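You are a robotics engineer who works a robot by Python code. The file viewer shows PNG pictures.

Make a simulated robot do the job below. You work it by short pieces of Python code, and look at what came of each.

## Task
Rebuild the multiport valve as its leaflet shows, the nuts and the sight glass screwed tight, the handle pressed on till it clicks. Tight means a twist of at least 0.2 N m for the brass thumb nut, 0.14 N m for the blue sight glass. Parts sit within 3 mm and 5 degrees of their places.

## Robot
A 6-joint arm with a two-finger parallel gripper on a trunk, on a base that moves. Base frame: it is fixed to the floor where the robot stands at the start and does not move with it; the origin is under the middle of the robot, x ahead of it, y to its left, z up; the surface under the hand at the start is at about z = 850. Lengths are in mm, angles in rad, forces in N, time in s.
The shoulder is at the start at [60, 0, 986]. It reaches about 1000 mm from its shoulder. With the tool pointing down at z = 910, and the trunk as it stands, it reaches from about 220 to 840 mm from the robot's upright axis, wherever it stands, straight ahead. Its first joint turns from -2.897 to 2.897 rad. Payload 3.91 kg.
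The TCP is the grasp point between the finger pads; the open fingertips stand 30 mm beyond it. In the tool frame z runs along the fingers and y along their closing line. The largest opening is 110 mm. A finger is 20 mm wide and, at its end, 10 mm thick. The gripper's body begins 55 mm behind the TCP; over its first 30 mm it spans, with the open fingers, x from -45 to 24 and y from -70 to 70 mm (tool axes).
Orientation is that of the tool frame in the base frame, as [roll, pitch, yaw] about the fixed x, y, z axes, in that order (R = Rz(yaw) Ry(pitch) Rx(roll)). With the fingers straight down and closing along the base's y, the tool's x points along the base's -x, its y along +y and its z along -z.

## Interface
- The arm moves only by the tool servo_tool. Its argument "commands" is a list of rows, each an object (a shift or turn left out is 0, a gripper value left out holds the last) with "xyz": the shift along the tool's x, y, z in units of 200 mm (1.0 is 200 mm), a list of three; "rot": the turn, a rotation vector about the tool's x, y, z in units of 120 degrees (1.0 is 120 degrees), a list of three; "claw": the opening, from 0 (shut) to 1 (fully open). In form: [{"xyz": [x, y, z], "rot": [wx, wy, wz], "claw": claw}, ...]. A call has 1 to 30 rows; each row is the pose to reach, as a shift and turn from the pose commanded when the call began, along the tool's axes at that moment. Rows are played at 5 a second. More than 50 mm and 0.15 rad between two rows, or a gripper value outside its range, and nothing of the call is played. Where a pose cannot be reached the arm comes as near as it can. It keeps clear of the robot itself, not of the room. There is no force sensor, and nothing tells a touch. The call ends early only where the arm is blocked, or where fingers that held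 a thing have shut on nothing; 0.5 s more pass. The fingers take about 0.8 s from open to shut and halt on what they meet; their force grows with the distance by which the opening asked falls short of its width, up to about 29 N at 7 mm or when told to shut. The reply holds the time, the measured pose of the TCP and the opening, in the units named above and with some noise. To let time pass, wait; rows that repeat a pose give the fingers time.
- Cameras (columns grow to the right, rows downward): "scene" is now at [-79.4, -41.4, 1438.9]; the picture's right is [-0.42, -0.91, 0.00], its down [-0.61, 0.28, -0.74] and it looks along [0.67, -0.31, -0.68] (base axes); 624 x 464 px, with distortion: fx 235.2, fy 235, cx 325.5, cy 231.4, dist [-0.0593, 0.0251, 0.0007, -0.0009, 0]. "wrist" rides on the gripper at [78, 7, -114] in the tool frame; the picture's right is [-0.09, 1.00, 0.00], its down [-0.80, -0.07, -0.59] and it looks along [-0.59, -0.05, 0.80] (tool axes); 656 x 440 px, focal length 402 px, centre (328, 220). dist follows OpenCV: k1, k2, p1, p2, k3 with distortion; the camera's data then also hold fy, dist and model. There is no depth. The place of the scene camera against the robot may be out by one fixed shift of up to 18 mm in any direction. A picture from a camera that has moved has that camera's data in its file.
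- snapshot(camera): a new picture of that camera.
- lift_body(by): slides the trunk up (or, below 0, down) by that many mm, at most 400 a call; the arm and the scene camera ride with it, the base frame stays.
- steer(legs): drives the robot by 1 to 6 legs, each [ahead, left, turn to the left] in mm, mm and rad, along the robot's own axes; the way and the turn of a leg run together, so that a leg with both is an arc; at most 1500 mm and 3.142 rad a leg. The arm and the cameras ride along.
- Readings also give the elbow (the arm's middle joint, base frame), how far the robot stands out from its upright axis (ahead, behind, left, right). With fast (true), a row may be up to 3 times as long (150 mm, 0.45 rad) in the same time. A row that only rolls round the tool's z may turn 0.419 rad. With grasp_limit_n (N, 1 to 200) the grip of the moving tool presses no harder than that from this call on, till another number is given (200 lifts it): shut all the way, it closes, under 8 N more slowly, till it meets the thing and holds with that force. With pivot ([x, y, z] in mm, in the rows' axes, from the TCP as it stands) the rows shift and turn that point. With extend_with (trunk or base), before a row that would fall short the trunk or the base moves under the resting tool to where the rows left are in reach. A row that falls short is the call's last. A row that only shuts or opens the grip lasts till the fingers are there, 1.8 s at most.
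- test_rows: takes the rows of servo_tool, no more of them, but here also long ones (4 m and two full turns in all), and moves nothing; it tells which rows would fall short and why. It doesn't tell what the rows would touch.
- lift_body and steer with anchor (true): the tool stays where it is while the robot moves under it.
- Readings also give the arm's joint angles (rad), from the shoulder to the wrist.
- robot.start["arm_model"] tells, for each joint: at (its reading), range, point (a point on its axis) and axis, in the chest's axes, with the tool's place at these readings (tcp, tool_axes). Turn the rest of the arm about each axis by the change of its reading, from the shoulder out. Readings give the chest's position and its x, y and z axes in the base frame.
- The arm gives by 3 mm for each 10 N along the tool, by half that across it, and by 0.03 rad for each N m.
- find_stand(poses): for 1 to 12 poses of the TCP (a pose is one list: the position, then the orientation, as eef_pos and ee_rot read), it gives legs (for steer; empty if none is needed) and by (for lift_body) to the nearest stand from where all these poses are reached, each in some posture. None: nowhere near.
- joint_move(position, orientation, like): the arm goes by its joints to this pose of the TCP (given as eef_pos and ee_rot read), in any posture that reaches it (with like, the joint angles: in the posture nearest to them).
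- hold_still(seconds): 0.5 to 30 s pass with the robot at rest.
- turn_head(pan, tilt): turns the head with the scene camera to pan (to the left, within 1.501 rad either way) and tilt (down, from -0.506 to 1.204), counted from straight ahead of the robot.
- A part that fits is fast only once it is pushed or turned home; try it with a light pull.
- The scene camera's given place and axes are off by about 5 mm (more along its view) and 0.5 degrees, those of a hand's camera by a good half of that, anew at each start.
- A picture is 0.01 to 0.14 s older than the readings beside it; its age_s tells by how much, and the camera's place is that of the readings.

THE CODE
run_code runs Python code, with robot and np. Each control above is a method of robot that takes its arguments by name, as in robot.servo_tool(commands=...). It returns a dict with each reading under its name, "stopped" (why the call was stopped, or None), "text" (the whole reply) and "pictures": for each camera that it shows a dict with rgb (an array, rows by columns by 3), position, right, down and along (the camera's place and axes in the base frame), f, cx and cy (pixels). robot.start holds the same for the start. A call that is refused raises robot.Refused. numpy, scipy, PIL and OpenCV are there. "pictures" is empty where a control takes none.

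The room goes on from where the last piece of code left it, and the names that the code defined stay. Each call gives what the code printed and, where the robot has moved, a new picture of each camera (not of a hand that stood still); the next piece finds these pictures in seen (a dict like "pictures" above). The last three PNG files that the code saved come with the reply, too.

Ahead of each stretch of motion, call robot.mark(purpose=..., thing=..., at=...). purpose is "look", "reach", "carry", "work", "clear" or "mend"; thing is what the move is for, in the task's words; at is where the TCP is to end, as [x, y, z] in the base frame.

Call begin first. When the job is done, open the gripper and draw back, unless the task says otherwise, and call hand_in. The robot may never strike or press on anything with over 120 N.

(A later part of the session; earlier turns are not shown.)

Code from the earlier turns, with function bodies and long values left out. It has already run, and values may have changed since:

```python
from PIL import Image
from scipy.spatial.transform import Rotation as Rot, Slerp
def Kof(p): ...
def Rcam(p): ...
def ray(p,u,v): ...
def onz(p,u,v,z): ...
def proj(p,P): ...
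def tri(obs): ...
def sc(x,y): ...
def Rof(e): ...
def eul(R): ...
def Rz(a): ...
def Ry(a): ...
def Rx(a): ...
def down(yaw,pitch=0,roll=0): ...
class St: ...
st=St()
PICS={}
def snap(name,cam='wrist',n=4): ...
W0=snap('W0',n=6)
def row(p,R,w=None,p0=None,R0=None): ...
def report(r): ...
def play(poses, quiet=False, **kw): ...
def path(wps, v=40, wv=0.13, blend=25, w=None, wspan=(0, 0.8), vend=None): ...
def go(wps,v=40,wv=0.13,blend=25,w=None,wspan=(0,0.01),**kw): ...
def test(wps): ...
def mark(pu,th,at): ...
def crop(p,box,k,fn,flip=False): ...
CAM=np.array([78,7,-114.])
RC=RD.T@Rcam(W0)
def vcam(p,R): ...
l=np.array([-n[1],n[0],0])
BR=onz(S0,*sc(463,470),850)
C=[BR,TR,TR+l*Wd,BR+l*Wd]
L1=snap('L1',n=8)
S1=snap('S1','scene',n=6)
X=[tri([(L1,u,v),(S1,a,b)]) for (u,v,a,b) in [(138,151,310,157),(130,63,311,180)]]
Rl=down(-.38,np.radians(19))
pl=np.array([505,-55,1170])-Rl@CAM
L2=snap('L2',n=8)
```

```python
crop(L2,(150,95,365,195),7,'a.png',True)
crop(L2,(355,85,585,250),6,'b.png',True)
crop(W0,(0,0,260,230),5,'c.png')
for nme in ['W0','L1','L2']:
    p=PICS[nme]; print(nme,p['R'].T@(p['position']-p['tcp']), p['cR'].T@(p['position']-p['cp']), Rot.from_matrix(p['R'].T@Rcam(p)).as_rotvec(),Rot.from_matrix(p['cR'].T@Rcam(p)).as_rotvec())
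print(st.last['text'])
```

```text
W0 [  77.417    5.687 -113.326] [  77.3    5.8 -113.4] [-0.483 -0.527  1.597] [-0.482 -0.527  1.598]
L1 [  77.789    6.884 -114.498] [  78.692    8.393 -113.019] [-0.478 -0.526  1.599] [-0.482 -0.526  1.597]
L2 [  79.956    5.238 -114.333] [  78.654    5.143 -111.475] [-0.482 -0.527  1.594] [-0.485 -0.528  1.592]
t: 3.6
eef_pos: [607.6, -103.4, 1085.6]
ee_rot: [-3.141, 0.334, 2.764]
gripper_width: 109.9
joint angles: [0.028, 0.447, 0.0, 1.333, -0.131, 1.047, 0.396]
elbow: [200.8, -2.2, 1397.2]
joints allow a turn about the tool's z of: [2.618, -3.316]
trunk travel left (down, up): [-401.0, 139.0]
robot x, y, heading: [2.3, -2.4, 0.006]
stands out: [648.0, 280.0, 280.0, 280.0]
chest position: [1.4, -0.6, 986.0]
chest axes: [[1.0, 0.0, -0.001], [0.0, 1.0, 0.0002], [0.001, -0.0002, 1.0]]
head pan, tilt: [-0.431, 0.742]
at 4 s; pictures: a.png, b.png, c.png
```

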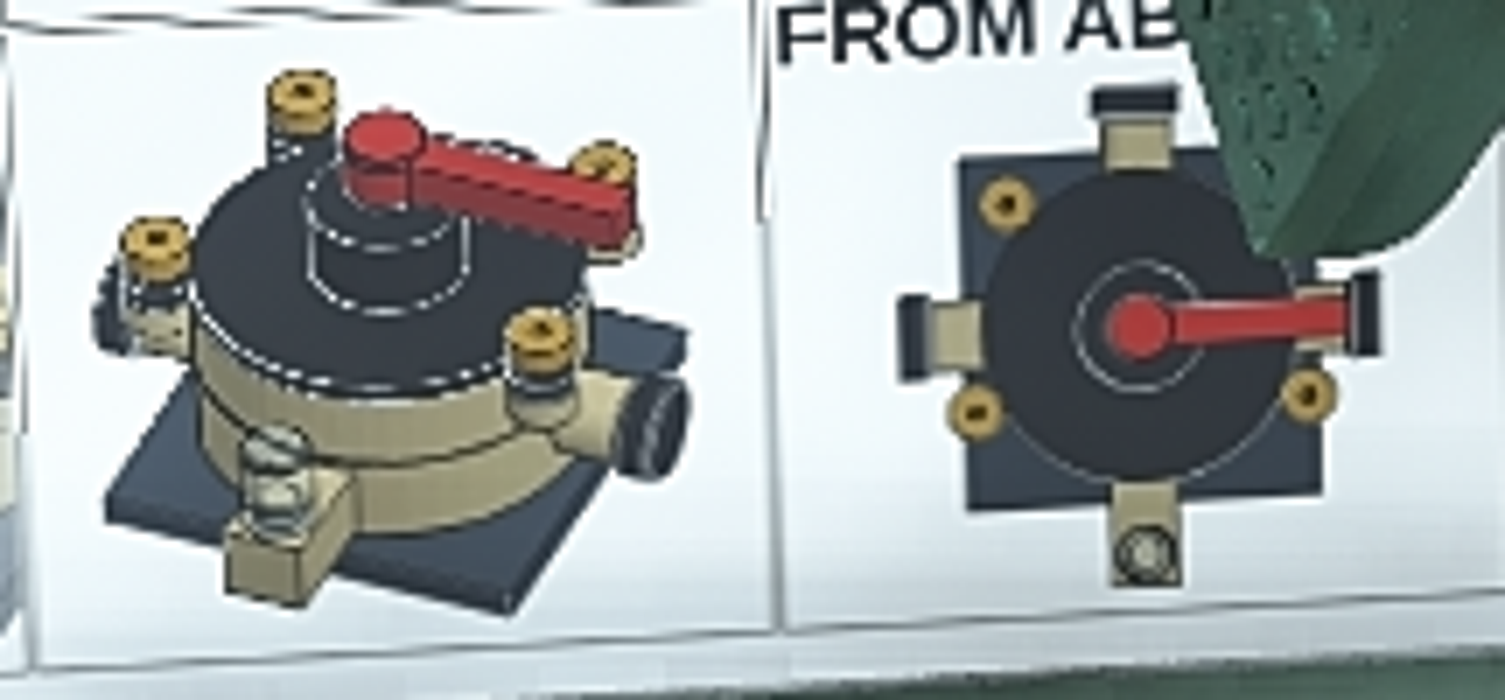

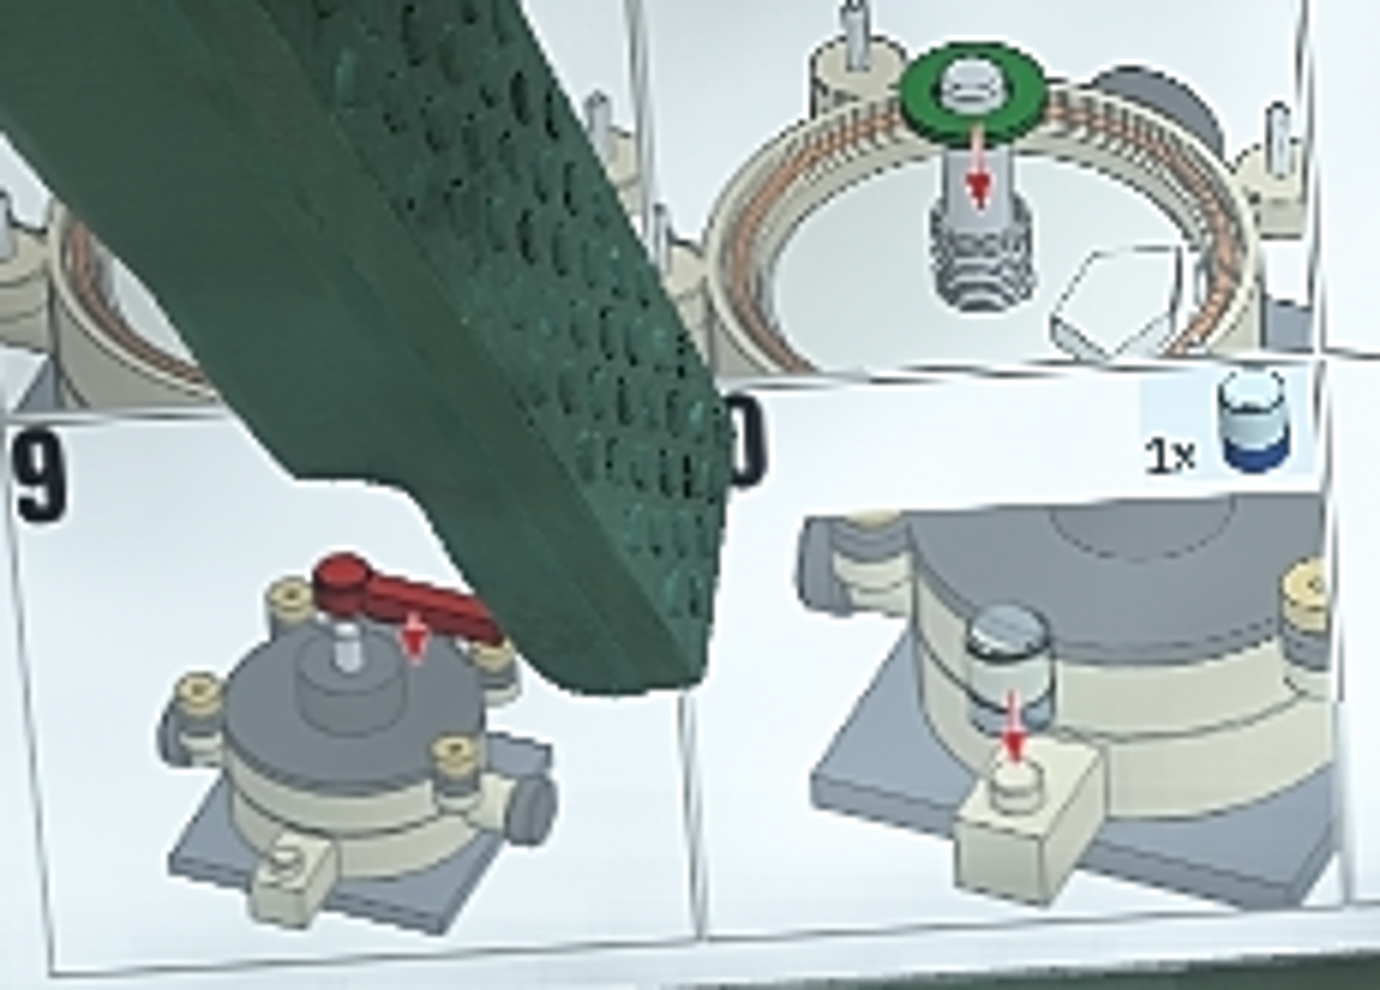

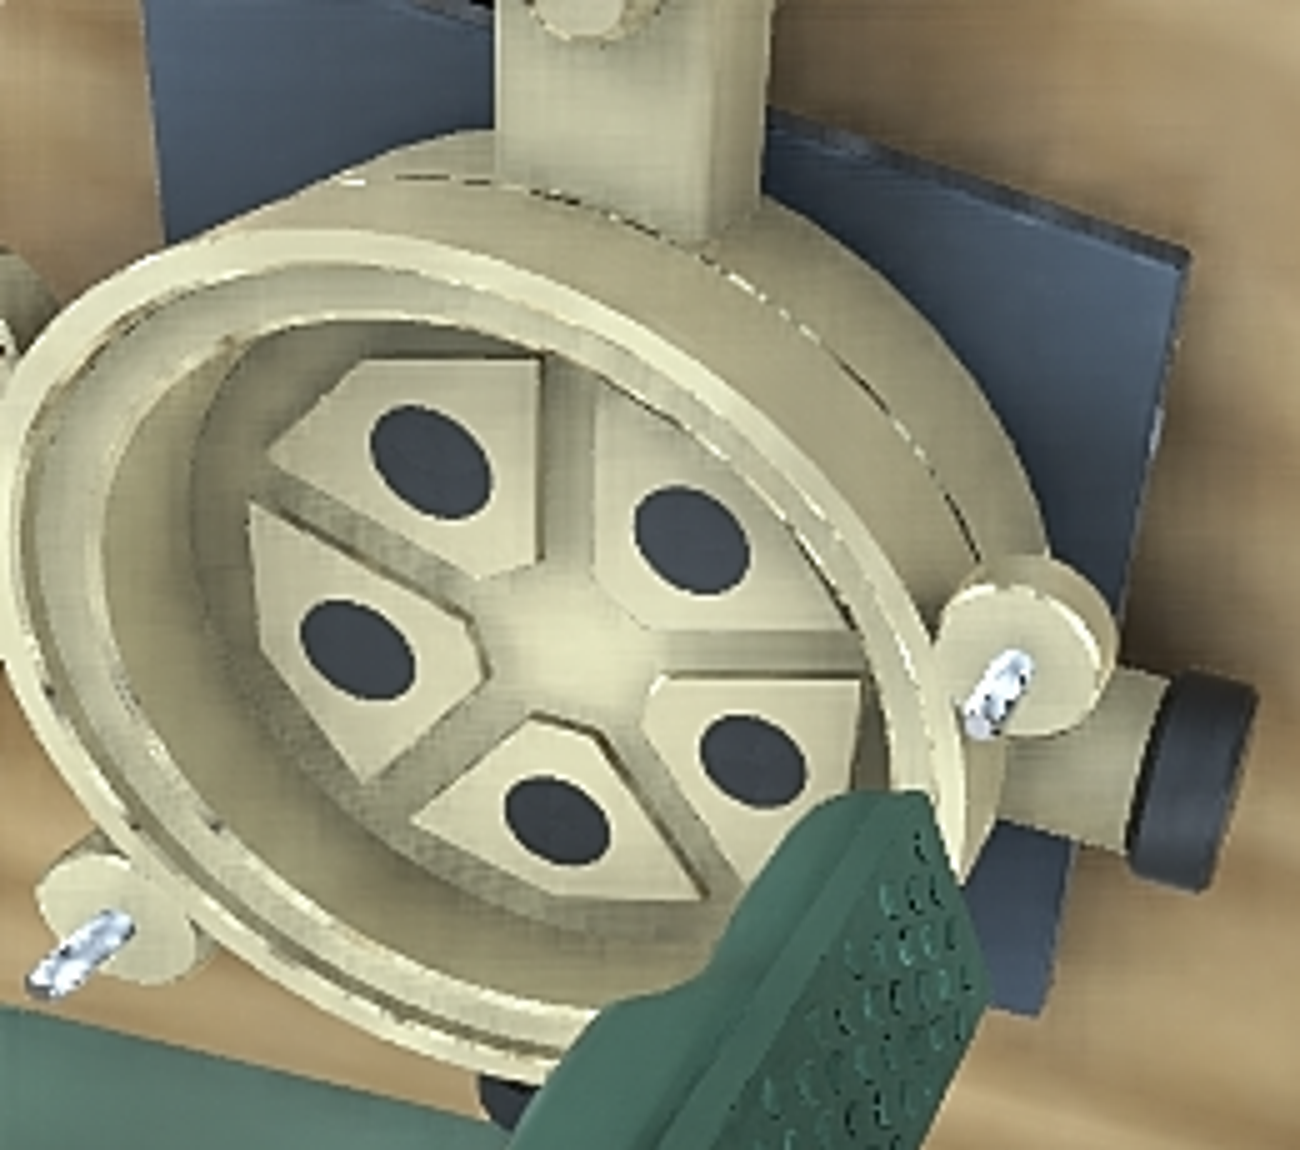

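```python
from PIL import ImageDraw
from scipy.optimize import least_squares
from scipy import ndimage as ndi
def view(p,box,k,fn,curves=(),pts=(),grid=20,gamma=1.0):
    a=p['rgb']
    if gamma!=1: a=(255*(a/255.)**gamma).astype(np.uint8)
    im=Image.fromarray(a).crop(box); im=im.resize((int(im.width*k),int(im.height*k)),Image.BICUBIC); d=ImageDraw.Draw(im)
    f=lambda uv:[((u+.5-box[0])*k,(v+.5-box[1])*k) for u,v in uv]
    if grid:
        for u in range((box[0]//grid+1)*grid,box[2],grid):
            x=(u+.5-box[0])*k; d.line([(x,0),(x,8)],fill='yellow'); d.text((x+2,8),str(u),fill='yellow')
            for v in range((box[1]//grid+1)*grid,box[3],grid):
                y=(v+.5-box[1])*k; d.ellipse([x-1,y-1,x+1,y+1],fill='yellow')
        for v in range((box[1]//grid+1)*grid,box[3],grid):
            y=(v+.5-box[1])*k; d.line([(0,y),(8,y)],fill='yellow'); d.text((10,y-5),str(v),fill='yellow')
    cols=['red','cyan','magenta','lime','blue','white']
    for i,c in enumerate(curves):
        col=cols[i%6]
        if isinstance(c,tuple): c,col=c
        d.line(f(proj(p,c)),fill=col,width=1)
    for P in pts:
        x,y=f(proj(p,P) if len(P)==3 else [P])[0]; d.line([(x-5,y),(x+5,y)],fill='red'); d.line([(x,y-5),(x,y+5)],fill='red')
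    im.save(fn)
def circ(c,r,n=73):
    a=np.linspace(0,2*np.pi,n); return np.array(c)+r*np.c_[np.cos(a),np.sin(a),0*a]
view(W0,(260,165,410,290),8,'a.png',grid=10,gamma=.7)
view(L2,(340,0,600,110),5,'b.png',grid=10,gamma=.7)
view(W0,(280,0,520,190),5,'c.png',grid=10)
```

```text
at 4 s; pictures: a.png, b.png, c.png
```

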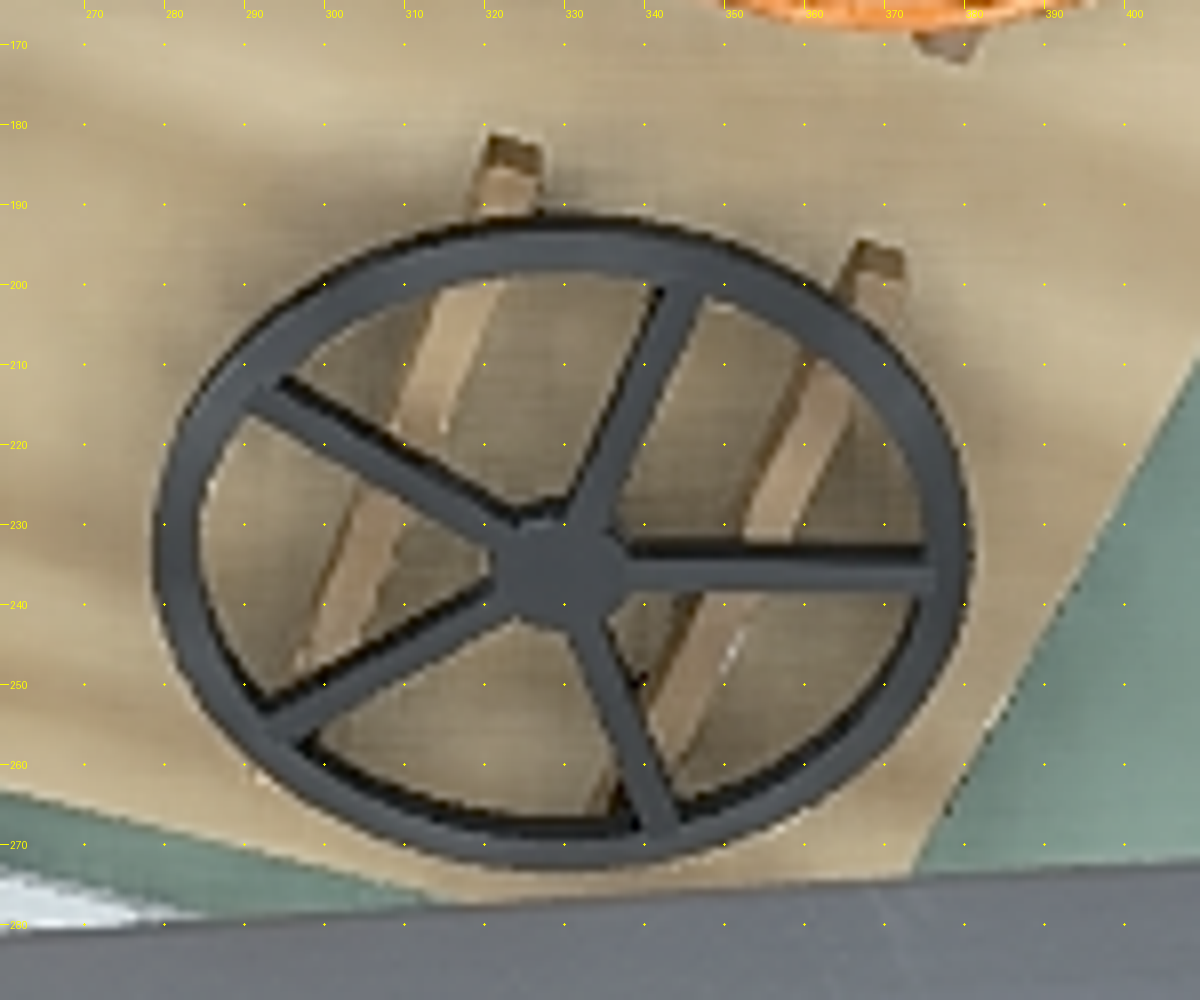

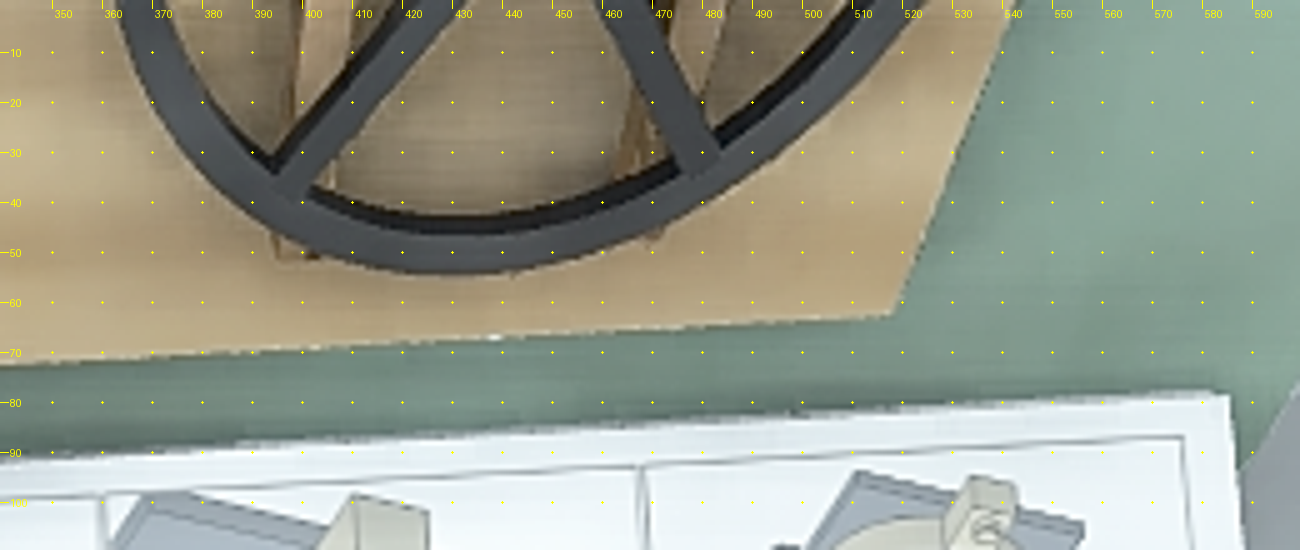

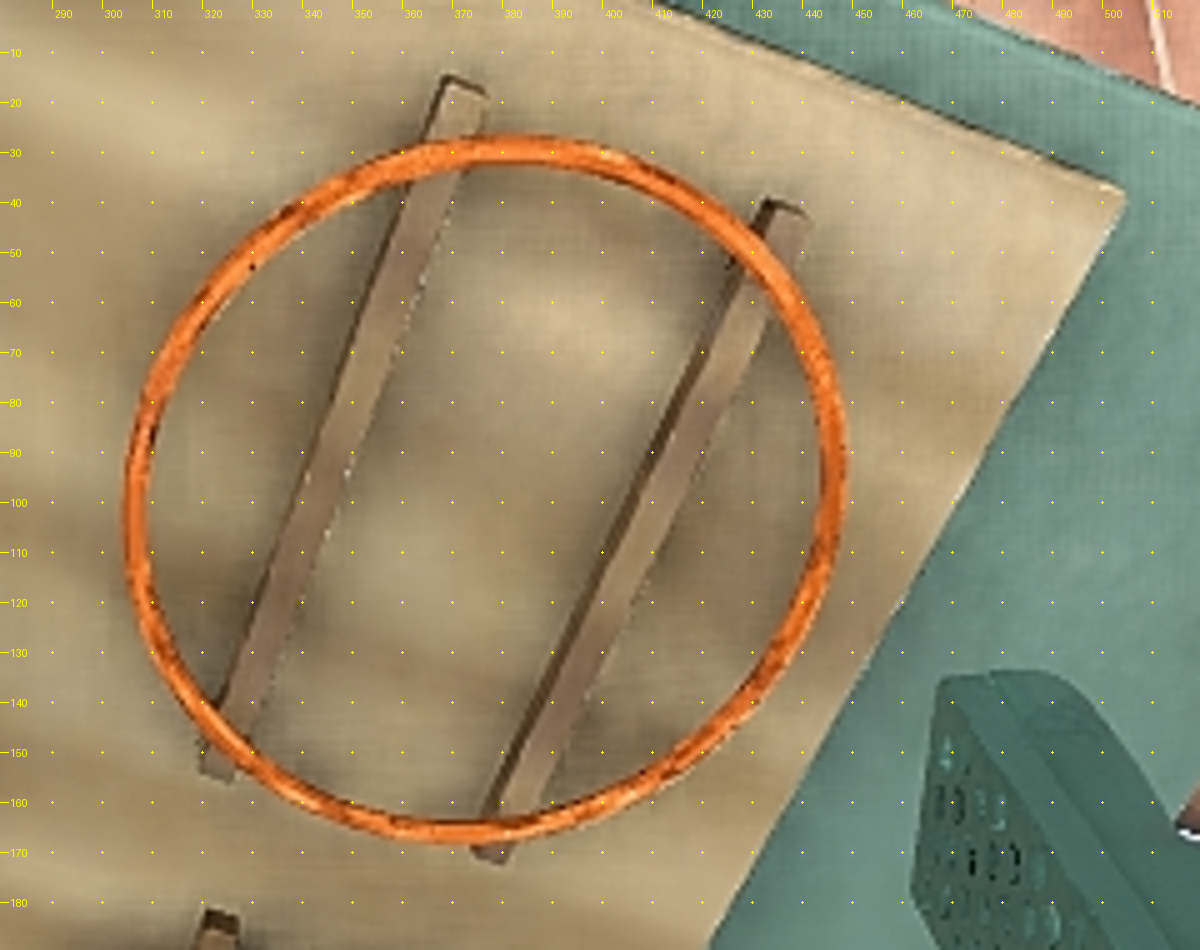

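```python
print(tri([(W0,292.5,256.5),(L2,394.3,39.5)]))
print(tri([(W0,342.8,269.3),(L2,481.5,35.5)]))
for z in (868,872,876):
    h=onz(W0,329.3,236.2,z); E=[onz(W0,u,v,z) for u,v in [(378.3,236.5),(346.2,198.3),(289.3,213),(292.5,256.5),(342.8,269.3)]]
    print(z,h,[(round(np.linalg.norm(e-h),1),round(np.degrees(np.arctan2(*(e-h)[1::-1])),1)) for e in E])
a=onz(W0,504.5,39,854);b=onz(W0,373.5,274,854);c=onz(W0,410,0,854); print(a,b,np.arctan2(*(b-a)[1::-1]),np.arctan2(*(a-c)[1::-1])-np.pi/2, onz(L2,518,62.5,854))
ports=[(86,92),(138,107.7),(150.4,151.8),(111,163.6),(71.2,129.6)]
for z in (890,900,910,920):
    P=np.array([onz(W0,u,v,z) for u,v in ports]); c=P.mean(0); print(z,c,[(round(np.linalg.norm(e-c),1),round(np.degrees(np.arctan2(*(e-c)[1::-1])),1)) for e in P])
print(onz(W0,237.5,49,854),onz(W0,208,203,864),onz(W0,235.5,53,864))
print(tri([(W0,96,216),(L2,90,42)]))
```

```text
(array([691.651, -82.503, 875.606]), [[-0.3, -0.1], [0.6, 0.0]])
(array([718.943, -21.435, 875.969]), [[0.2, 0.1], [-0.3, -0.1]])
868 [670.001 -34.534 868.   ] [(np.float64(59.4), np.float64(84.5)), (np.float64(58.1), np.float64(155.8)), (np.float64(57.9), np.float64(-131.7)), (np.float64(56.8), np.float64(-59.8)), (np.float64(57.6), np.float64(12.7))]
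872 [666.798 -34.265 872.   ] [(np.float64(58.8), np.float64(84.5)), (np.float64(57.5), np.float64(155.8)), (np.float64(57.3), np.float64(-131.7)), (np.float64(56.2), np.float64(-59.8)), (np.float64(57.0), np.float64(12.7))]
876 [663.594 -33.996 876.   ] [(np.float64(58.2), np.float64(84.5)), (np.float64(56.9), np.float64(155.8)), (np.float64(56.7), np.float64(-131.7)), (np.float64(55.6), np.float64(-59.8)), (np.float64(56.4), np.float64(12.7))]
[465.088 144.2   854.   ] [751.888  18.447 854.   ] -0.41322147764786765 -0.4252834354268997 [777.008   6.653 854.   ]
890 [ 505.189 -227.855  890.   ] [(np.float64(38.1), np.float64(-167.7)), (np.float64(38.1), np.float64(120.0)), (np.float64(38.3), np.float64(48.3)), (np.float64(37.9), np.float64(-23.9)), (np.float64(38.3), np.float64(-95.8))]
900 [ 501.295 -221.737  900.   ] [(np.float64(37.1), np.float64(-167.7)), (np.float64(37.0), np.float64(120.0)), (np.float64(37.3), np.float64(48.3)), (np.float64(36.9), np.float64(-23.9)), (np.float64(37.3), np.float64(-95.8))]
910 [ 497.401 -215.619  910.   ] [(np.float64(36.0), np.float64(-167.7)), (np.float64(36.0), np.float64(120.0)), (np.float64(36.2), np.float64(48.3)), (np.float64(35.8), np.float64(-23.9)), (np.float64(36.2), np.float64(-95.8))]
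920 [ 493.507 -209.5    920.   ] [(np.float64(34.9), np.float64(-167.7)), (np.float64(34.9), np.float64(120.0)), (np.float64(35.1), np.float64(48.3)), (np.float64(34.8), np.float64(-23.9)), (np.float64(35.1), np.float64(-95.8))]
[ 451.942 -100.963  854.   ] [ 611.949 -169.79   864.   ] [ 452.98  -101.202  864.   ]
(array([ 569.568, -247.019,  936.18 ]), [[2.8, -1.4], [-2.9, 3.3]])
at 4 s; pictures: none, as the robot has not moved
```

```python
def toolcam(p=None):
    return dict(position=CAM,right=RC[:,0],down=RC[:,1],along=RC[:,2],f=401.5,cx=328,cy=220,rgb=None if p is None else p['rgb'])
def finger_curves(w):
    return [np.array([[10,sg*w/2,-50],[10,sg*w/2,30],[-10,sg*w/2,30],[-10,sg*w/2,-50]]) for sg in(-1,1)]+[np.array([[10,sg*w/2,30],[10,sg*(w/2+10),30],[10,sg*(w/2+10),0]]) for sg in(-1,1)]
T=toolcam(L2)
view(T,(50,140,220,300),7,'a.png',finger_curves(110),grid=10,gamma=.7)
view(T,(450,115,620,275),7,'b.png',finger_curves(110),grid=10,gamma=.7)
```

```text
at 4 s; pictures: a.png, b.png
```

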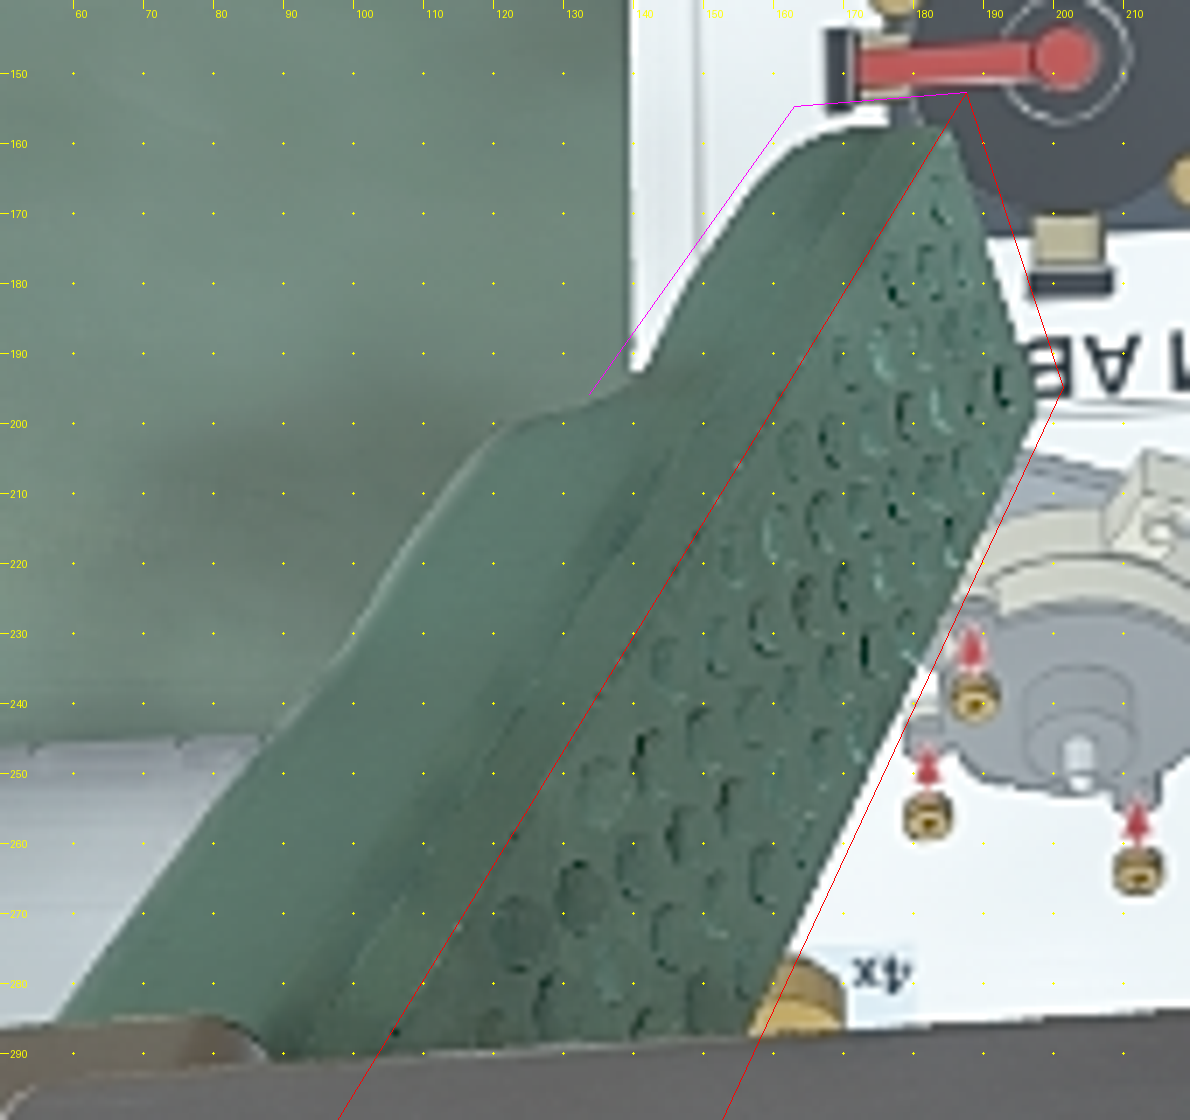

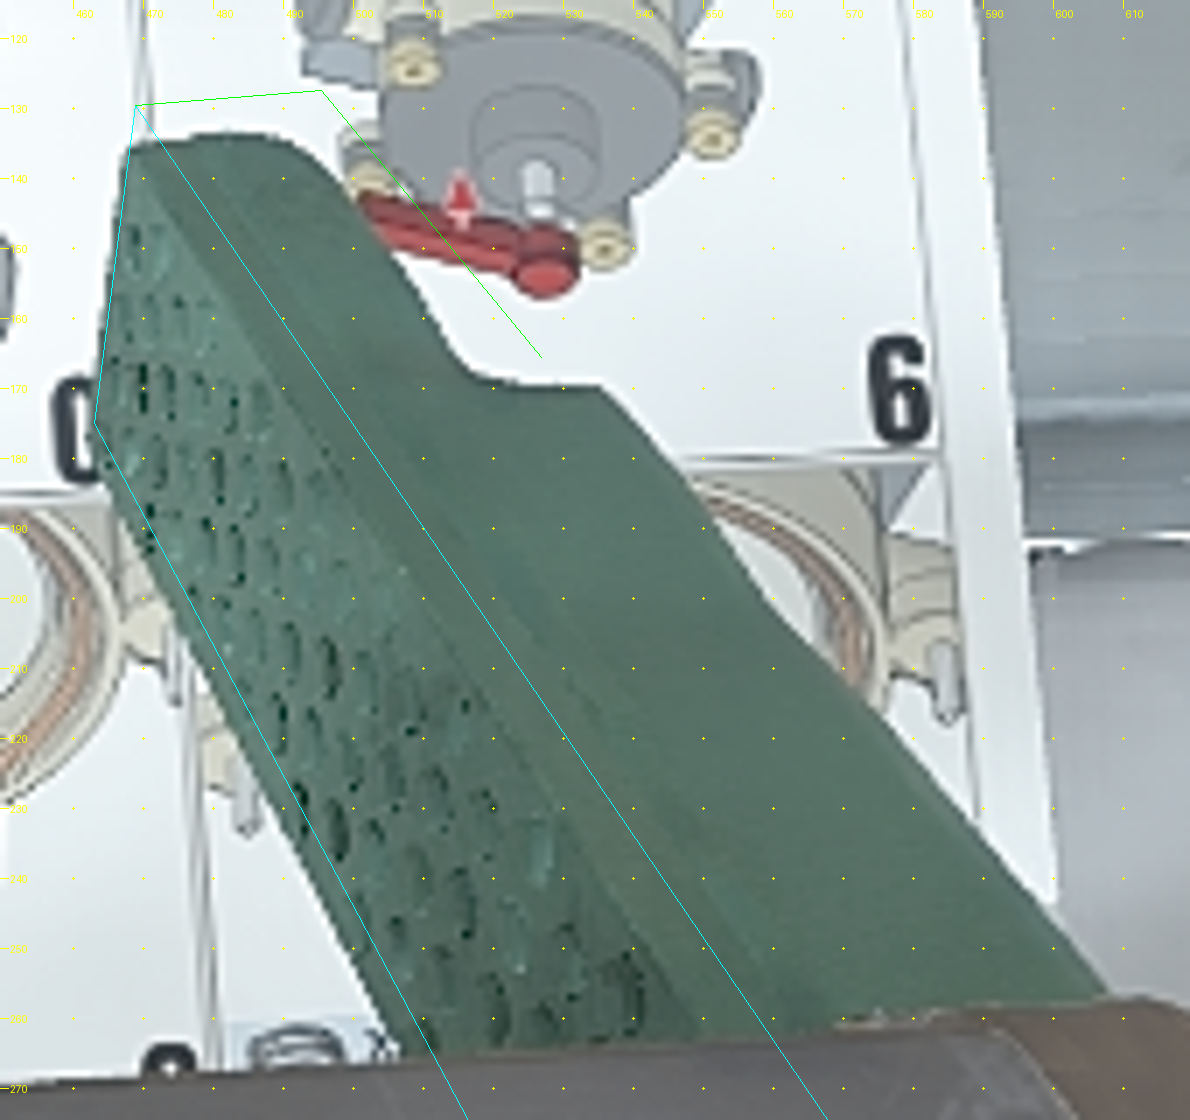

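```python
FT=[(185,158),(197.5,198),(467.3,135.7),(462.5,177.5)]
def res(x):
    T=toolcam(); T['position']=CAM+x[:3]; h=x[3]
    return (proj(T,[[h,-55,30],[-h,-55,30],[h,55,30],[-h,55,30]])-FT).ravel()
o=least_squares(res,[0,0,0,10]); print(o.x,o.fun)
YAW=np.radians(-23.9); n=np.array([np.cos(YAW),np.sin(YAW),0]); l=np.array([-n[1],n[0],0]); Z=np.array([0,0,1.])
G=np.array([663.8,-34,875.7])
pg=G-25*n+Z*(30+75)
vc=vcam(pg,down(YAW)); print(proj(vc,[G,G-60*n,G+60*n,[497,-215,910]]))
test([(pg,down(YAW)),(pg-Z*80,down(YAW))])
```

```text
[0.599 0.948 2.224 9.286] [-0.339  0.425  0.374 -0.317  0.255 -0.256 -0.285  0.142]
[[ 331.691  140.181]
 [ 321.757   30.586]
 [ 339.039  221.247]
 [-214.762   51.415]]
every row is in reach
at 4 s; pictures: scene, wrist
```

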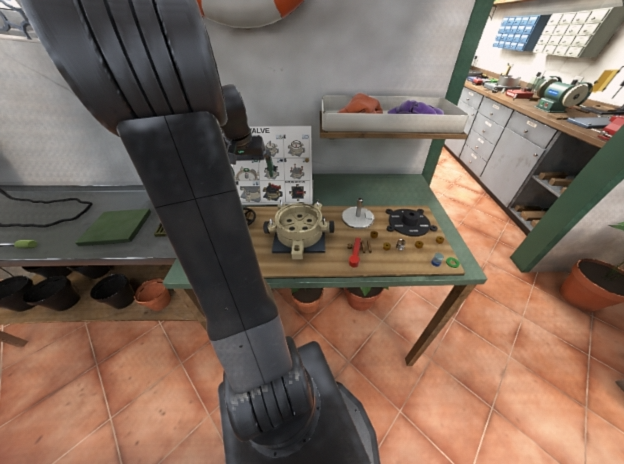

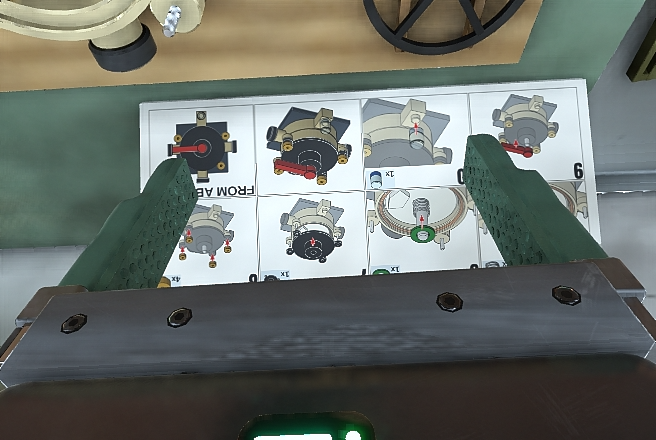

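```python
DC=o.x[:3].copy()
mark('reach','spider gasket',G-25*n+Z*28)
r=go([(pg,down(YAW))],w=70)
G1=snap('G1',n=6); S3=snap('S3','scene')
view(G1,(180,0,480,260),4,'a.png',[circ(G,60),circ(G,54)],gamma=.7)
```

```text
t 5.1 pos [639.9, -25.6, 980.2] err [-1.  -1.7 -0.5] rerr [ 0.003 -0.    -0.002] w 70.0 q [-0.068, 0.723, 0.0, 1.152, 0.002, 1.267, 0.487]
at 5 s; pictures: scene, wrist, a.png
```

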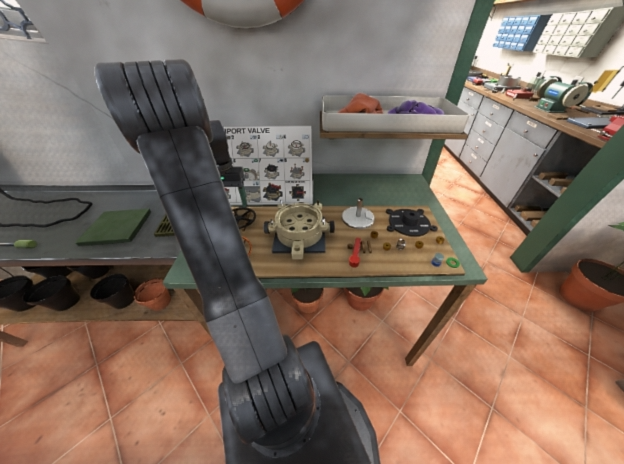

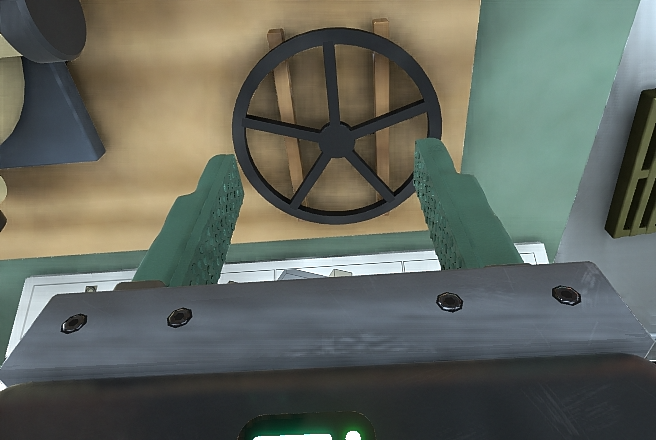

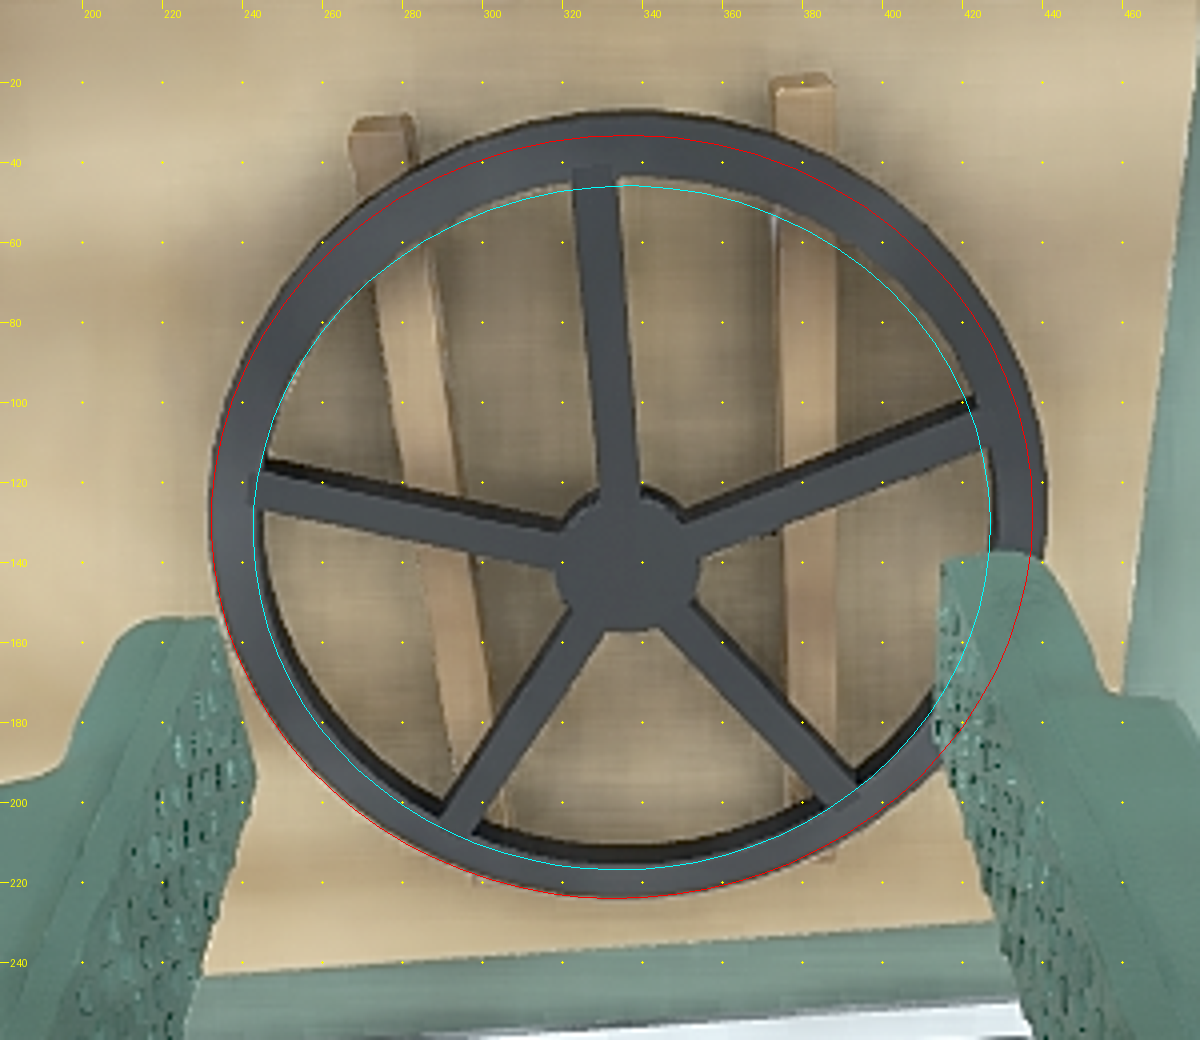

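```python
view(G1,(0,0,240,300),4,'a.png',gamma=.7)
view(G1,(400,150,640,300),5,'b.png',gamma=.7)
view(L2,(0,0,240,130),6,'c.png',grid=10)
for nme in ['W0','L1','L2','G1']:
    p=PICS[nme]; Rt=Rcam(p)@RC.T; print(nme,p['position']-Rt@CAM-p['cp'],p['tcp']-p['cp'],Rot.from_matrix(Rt@p['cR'].T).as_rotvec())
print(st.last['pictures']['wrist']['position'],G1['position'],seen['wrist']['position'])
```

```text
W0 [ 0.7 -1.2 -0.6] [0. 0. 0.] [0. 0. 0.]
L1 [ 0.516  1.39  -1.26 ] [ 0.899  1.677 -1.456] [-0.     0.001  0.001]
L2 [-0.101 -1.658 -2.194] [ 2.24  -0.777 -2.005] [-0.004 -0.002  0.005]
G1 [-1.922 -1.147 -1.12 ] [-1.044 -1.729 -0.5  ] [ 0.002  0.001 -0.001]
Traceback (most recent call last):
  File "code16", line 7, in <module>
    print(st.last['pictures']['wrist']['position'],G1['position'],seen['wrist']['position'])
          ~~~~~~~~~~~~~~~~~~~^^^^^^^^^
KeyError: 'wrist'
at 5 s; pictures: a.png, b.png, c.png
```

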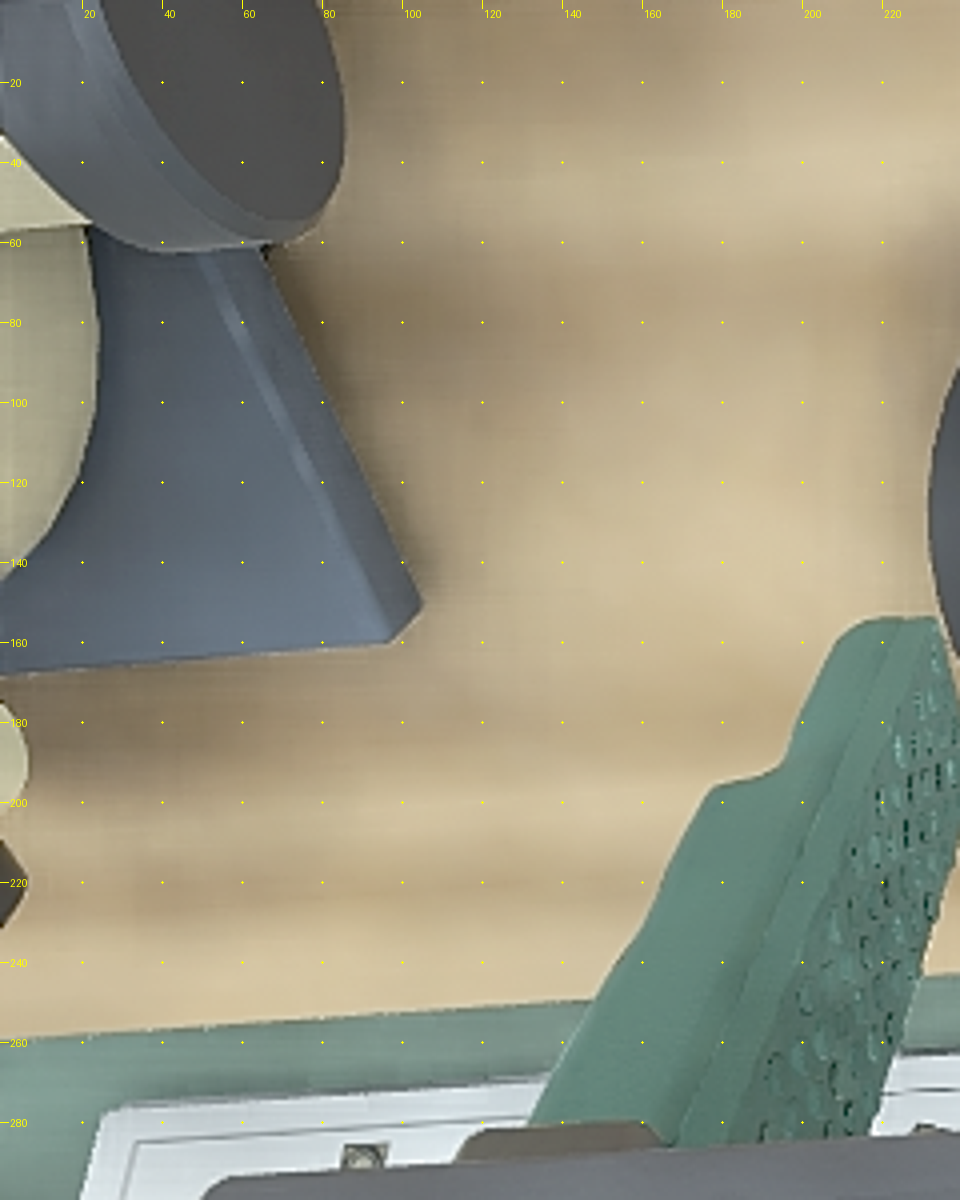

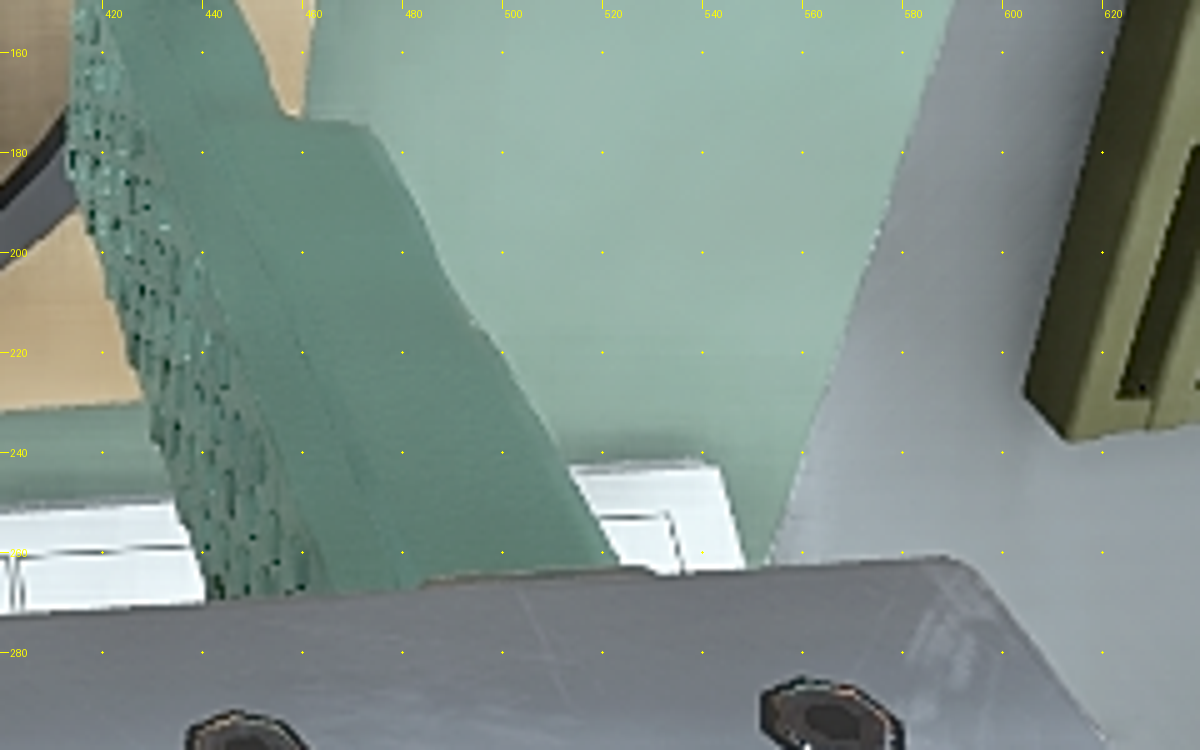

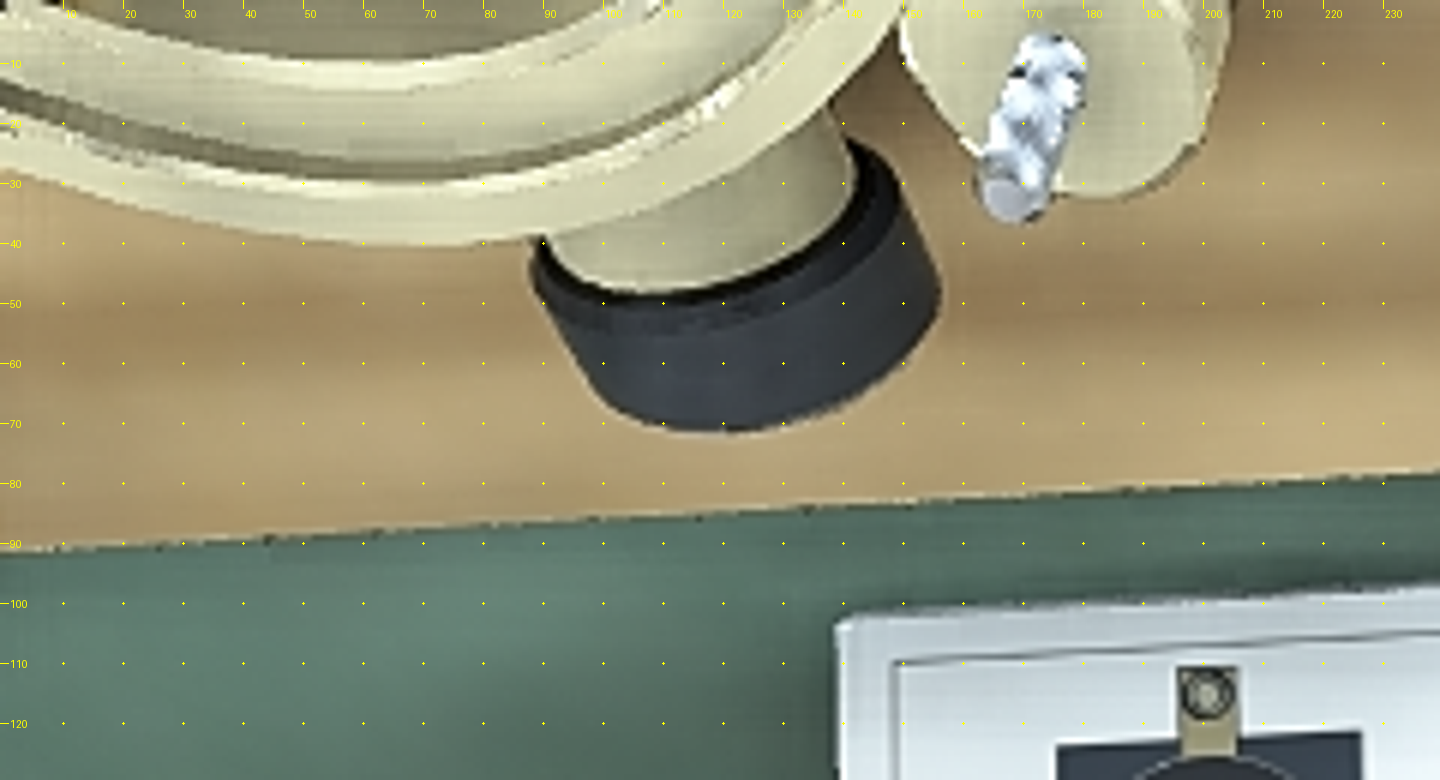

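```python
OBS={
'hub':[('W0',329.3,236.2),('G1',336.2,141.3)],
's1':[('W0',292.5,256.5),('L2',394.3,39.5),('G1',291.5,209.5)],
's2':[('W0',342.8,269.3),('L2',481.5,35.5),('G1',392.5,202.5)],
's3':[('W0',346.2,198.0),('G1',327.7,36.5)],
's4':[('W0',289.3,213),('G1',238,121.7)],
's5':[('W0',377.8,236.5),('G1',431.5,104)],
'bBL':[('W0',207,202.7),('G1',96.5,160)],
'lf1':[('L2',148.5,110),('G1',33.5,285)],
'lf2':[('L2',576.3,87),('G1',533.3,252.2)],
'r1':[('W0',323.5,186),('G1',274.2,33.2)],
'r2':[('W0',369.5,199),('G1',380.5,21.5)]}
def corr(p,dt,dr,et=np.zeros(3),er=np.zeros(3)):
    Rt=Rcam(p)@RC.T; t=p['position']-Rt@CAM+et; Rt=Rot.from_rotvec(er).as_matrix()@Rt
    M=Rt@Rot.from_rotvec(dr).as_matrix()@RC; q=dict(p)
    q.update(position=t+Rt@(CAM+dt),right=M[:,0],down=M[:,1],along=M[:,2],t=t,Rt=Rt); return q
def fproj(p,P):
    Q=(np.atleast_2d(P)-p['position'])@np.array([p['right'],p['down'],p['along']]).T
    return Q[:,:2]/Q[:,2:]*p['f']+[p['cx'],p['cy']]
def BA(OBS,sp=0.7,sr=0.002):
    vs=sorted({o[0] for v in OBS.values() for o in v}); ks=list(OBS)
    X0=[tri([(PICS[a],u,v) for a,u,v in OBS[k]])[0] for k in ks]
    def un(x):
        return {v:corr(PICS[v],x[:3],x[3:6],x[7+6*i:10+6*i],x[10+6*i:13+6*i]) for i,v in enumerate(vs)}, x[7+6*len(vs):].reshape(-1,3)
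    def res(x):
        cams,X=un(x); r=[]
        for k,P in zip(ks,X):
            for a,u,v in OBS[k]: r+=list((fproj(cams[a],P)[0]-[u,v])/0.4)
        M=Rot.from_rotvec(x[3:6]).as_matrix()@RC; T=dict(toolcam(),position=CAM+x[:3],right=M[:,0],down=M[:,1],along=M[:,2]); h=x[6]
        r+=list((fproj(T,np.array([[h,-55,30],[-h,-55,30],[h,55,30],[-h,55,30]]))-FT).ravel()/0.7)
        r+=list(x[:3]/3)+list(x[3:6]/0.005)+list((x[7:7+6*len(vs)].reshape(-1,6)/([sp]*3+[sr]*3)).ravel())
        return np.array(r)
    o=least_squares(res,np.r_[np.zeros(6),9.5,np.zeros(6*len(vs)),np.ravel(X0)],x_scale='jac')
    print('cost',o.cost,'dt',o.x[:3],'dr',o.x[3:6]*1000,'h',o.x[6])
    for i,v in enumerate(vs): print(v,o.x[7+6*i:10+6*i],o.x[10+6*i:13+6*i]*1000)
    cams,X=un(o.x); return o,cams,dict(zip(ks,X))
for sp,sr in((0.7,0.002),(0.05,0.0001)):
    o,cams,X=BA(OBS,sp,sr)
    for k,v in X.items(): print(k,v)
```

```text
cost 7.286849171125075 dt [0.824 0.616 2.249] dr [-1.333 -1.304 -1.397] h 9.295419850914698
G1 [ 0.032 -0.715 -0.071] [-0.919 -0.328  1.651]
L2 [-0.032  0.509 -0.327] [ 1.254  0.651 -0.616]
W0 [0.    0.206 0.397] [ 0.123 -0.838 -0.546]
hub [662.197 -31.934 876.03 ]
s1 [691.37  -80.918 874.542]
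s2 [716.72  -20.022 877.349]
s3 [610.078  -8.781 876.107]
s4 [624.631 -74.517 876.365]
s5 [667.713  24.566 876.394]
bBL [ 603.355 -163.954  875.347]
lf1 [ 663.444 -315.932  856.245]
lf2 [821.762  52.775 861.02 ]
r1 [596.768 -32.728 869.018]
r2 [617.92   17.198 869.891]
cost 15.585613520523879 dt [0.635 0.359 1.858] dr [-1.702  0.807 -3.732] h 9.30028155545268
G1 [ 0.009 -0.014  0.001] [-0.016 -0.002  0.017]
L2 [-0.01   0.01  -0.007] [ 0.017  0.009 -0.008]
W0 [0.001 0.004 0.006] [ 0.003 -0.007 -0.001]
hub [663.329 -31.687 872.93 ]
s1 [693.259 -81.514 870.975]
s2 [719.72  -19.744 872.637]
s3 [610.29   -8.221 873.787]
s4 [624.906 -74.46  874.469]
s5 [669.352  25.662 872.413]
bBL [ 603.309 -163.905  874.359]
lf1 [ 664.816 -318.919  853.387]
lf2 [826.607  54.684 856.028]
r1 [596.763 -32.362 867.035]
r2 [618.235  18.081 867.33 ]
at 5 s; pictures: none, as the robot has not moved
```

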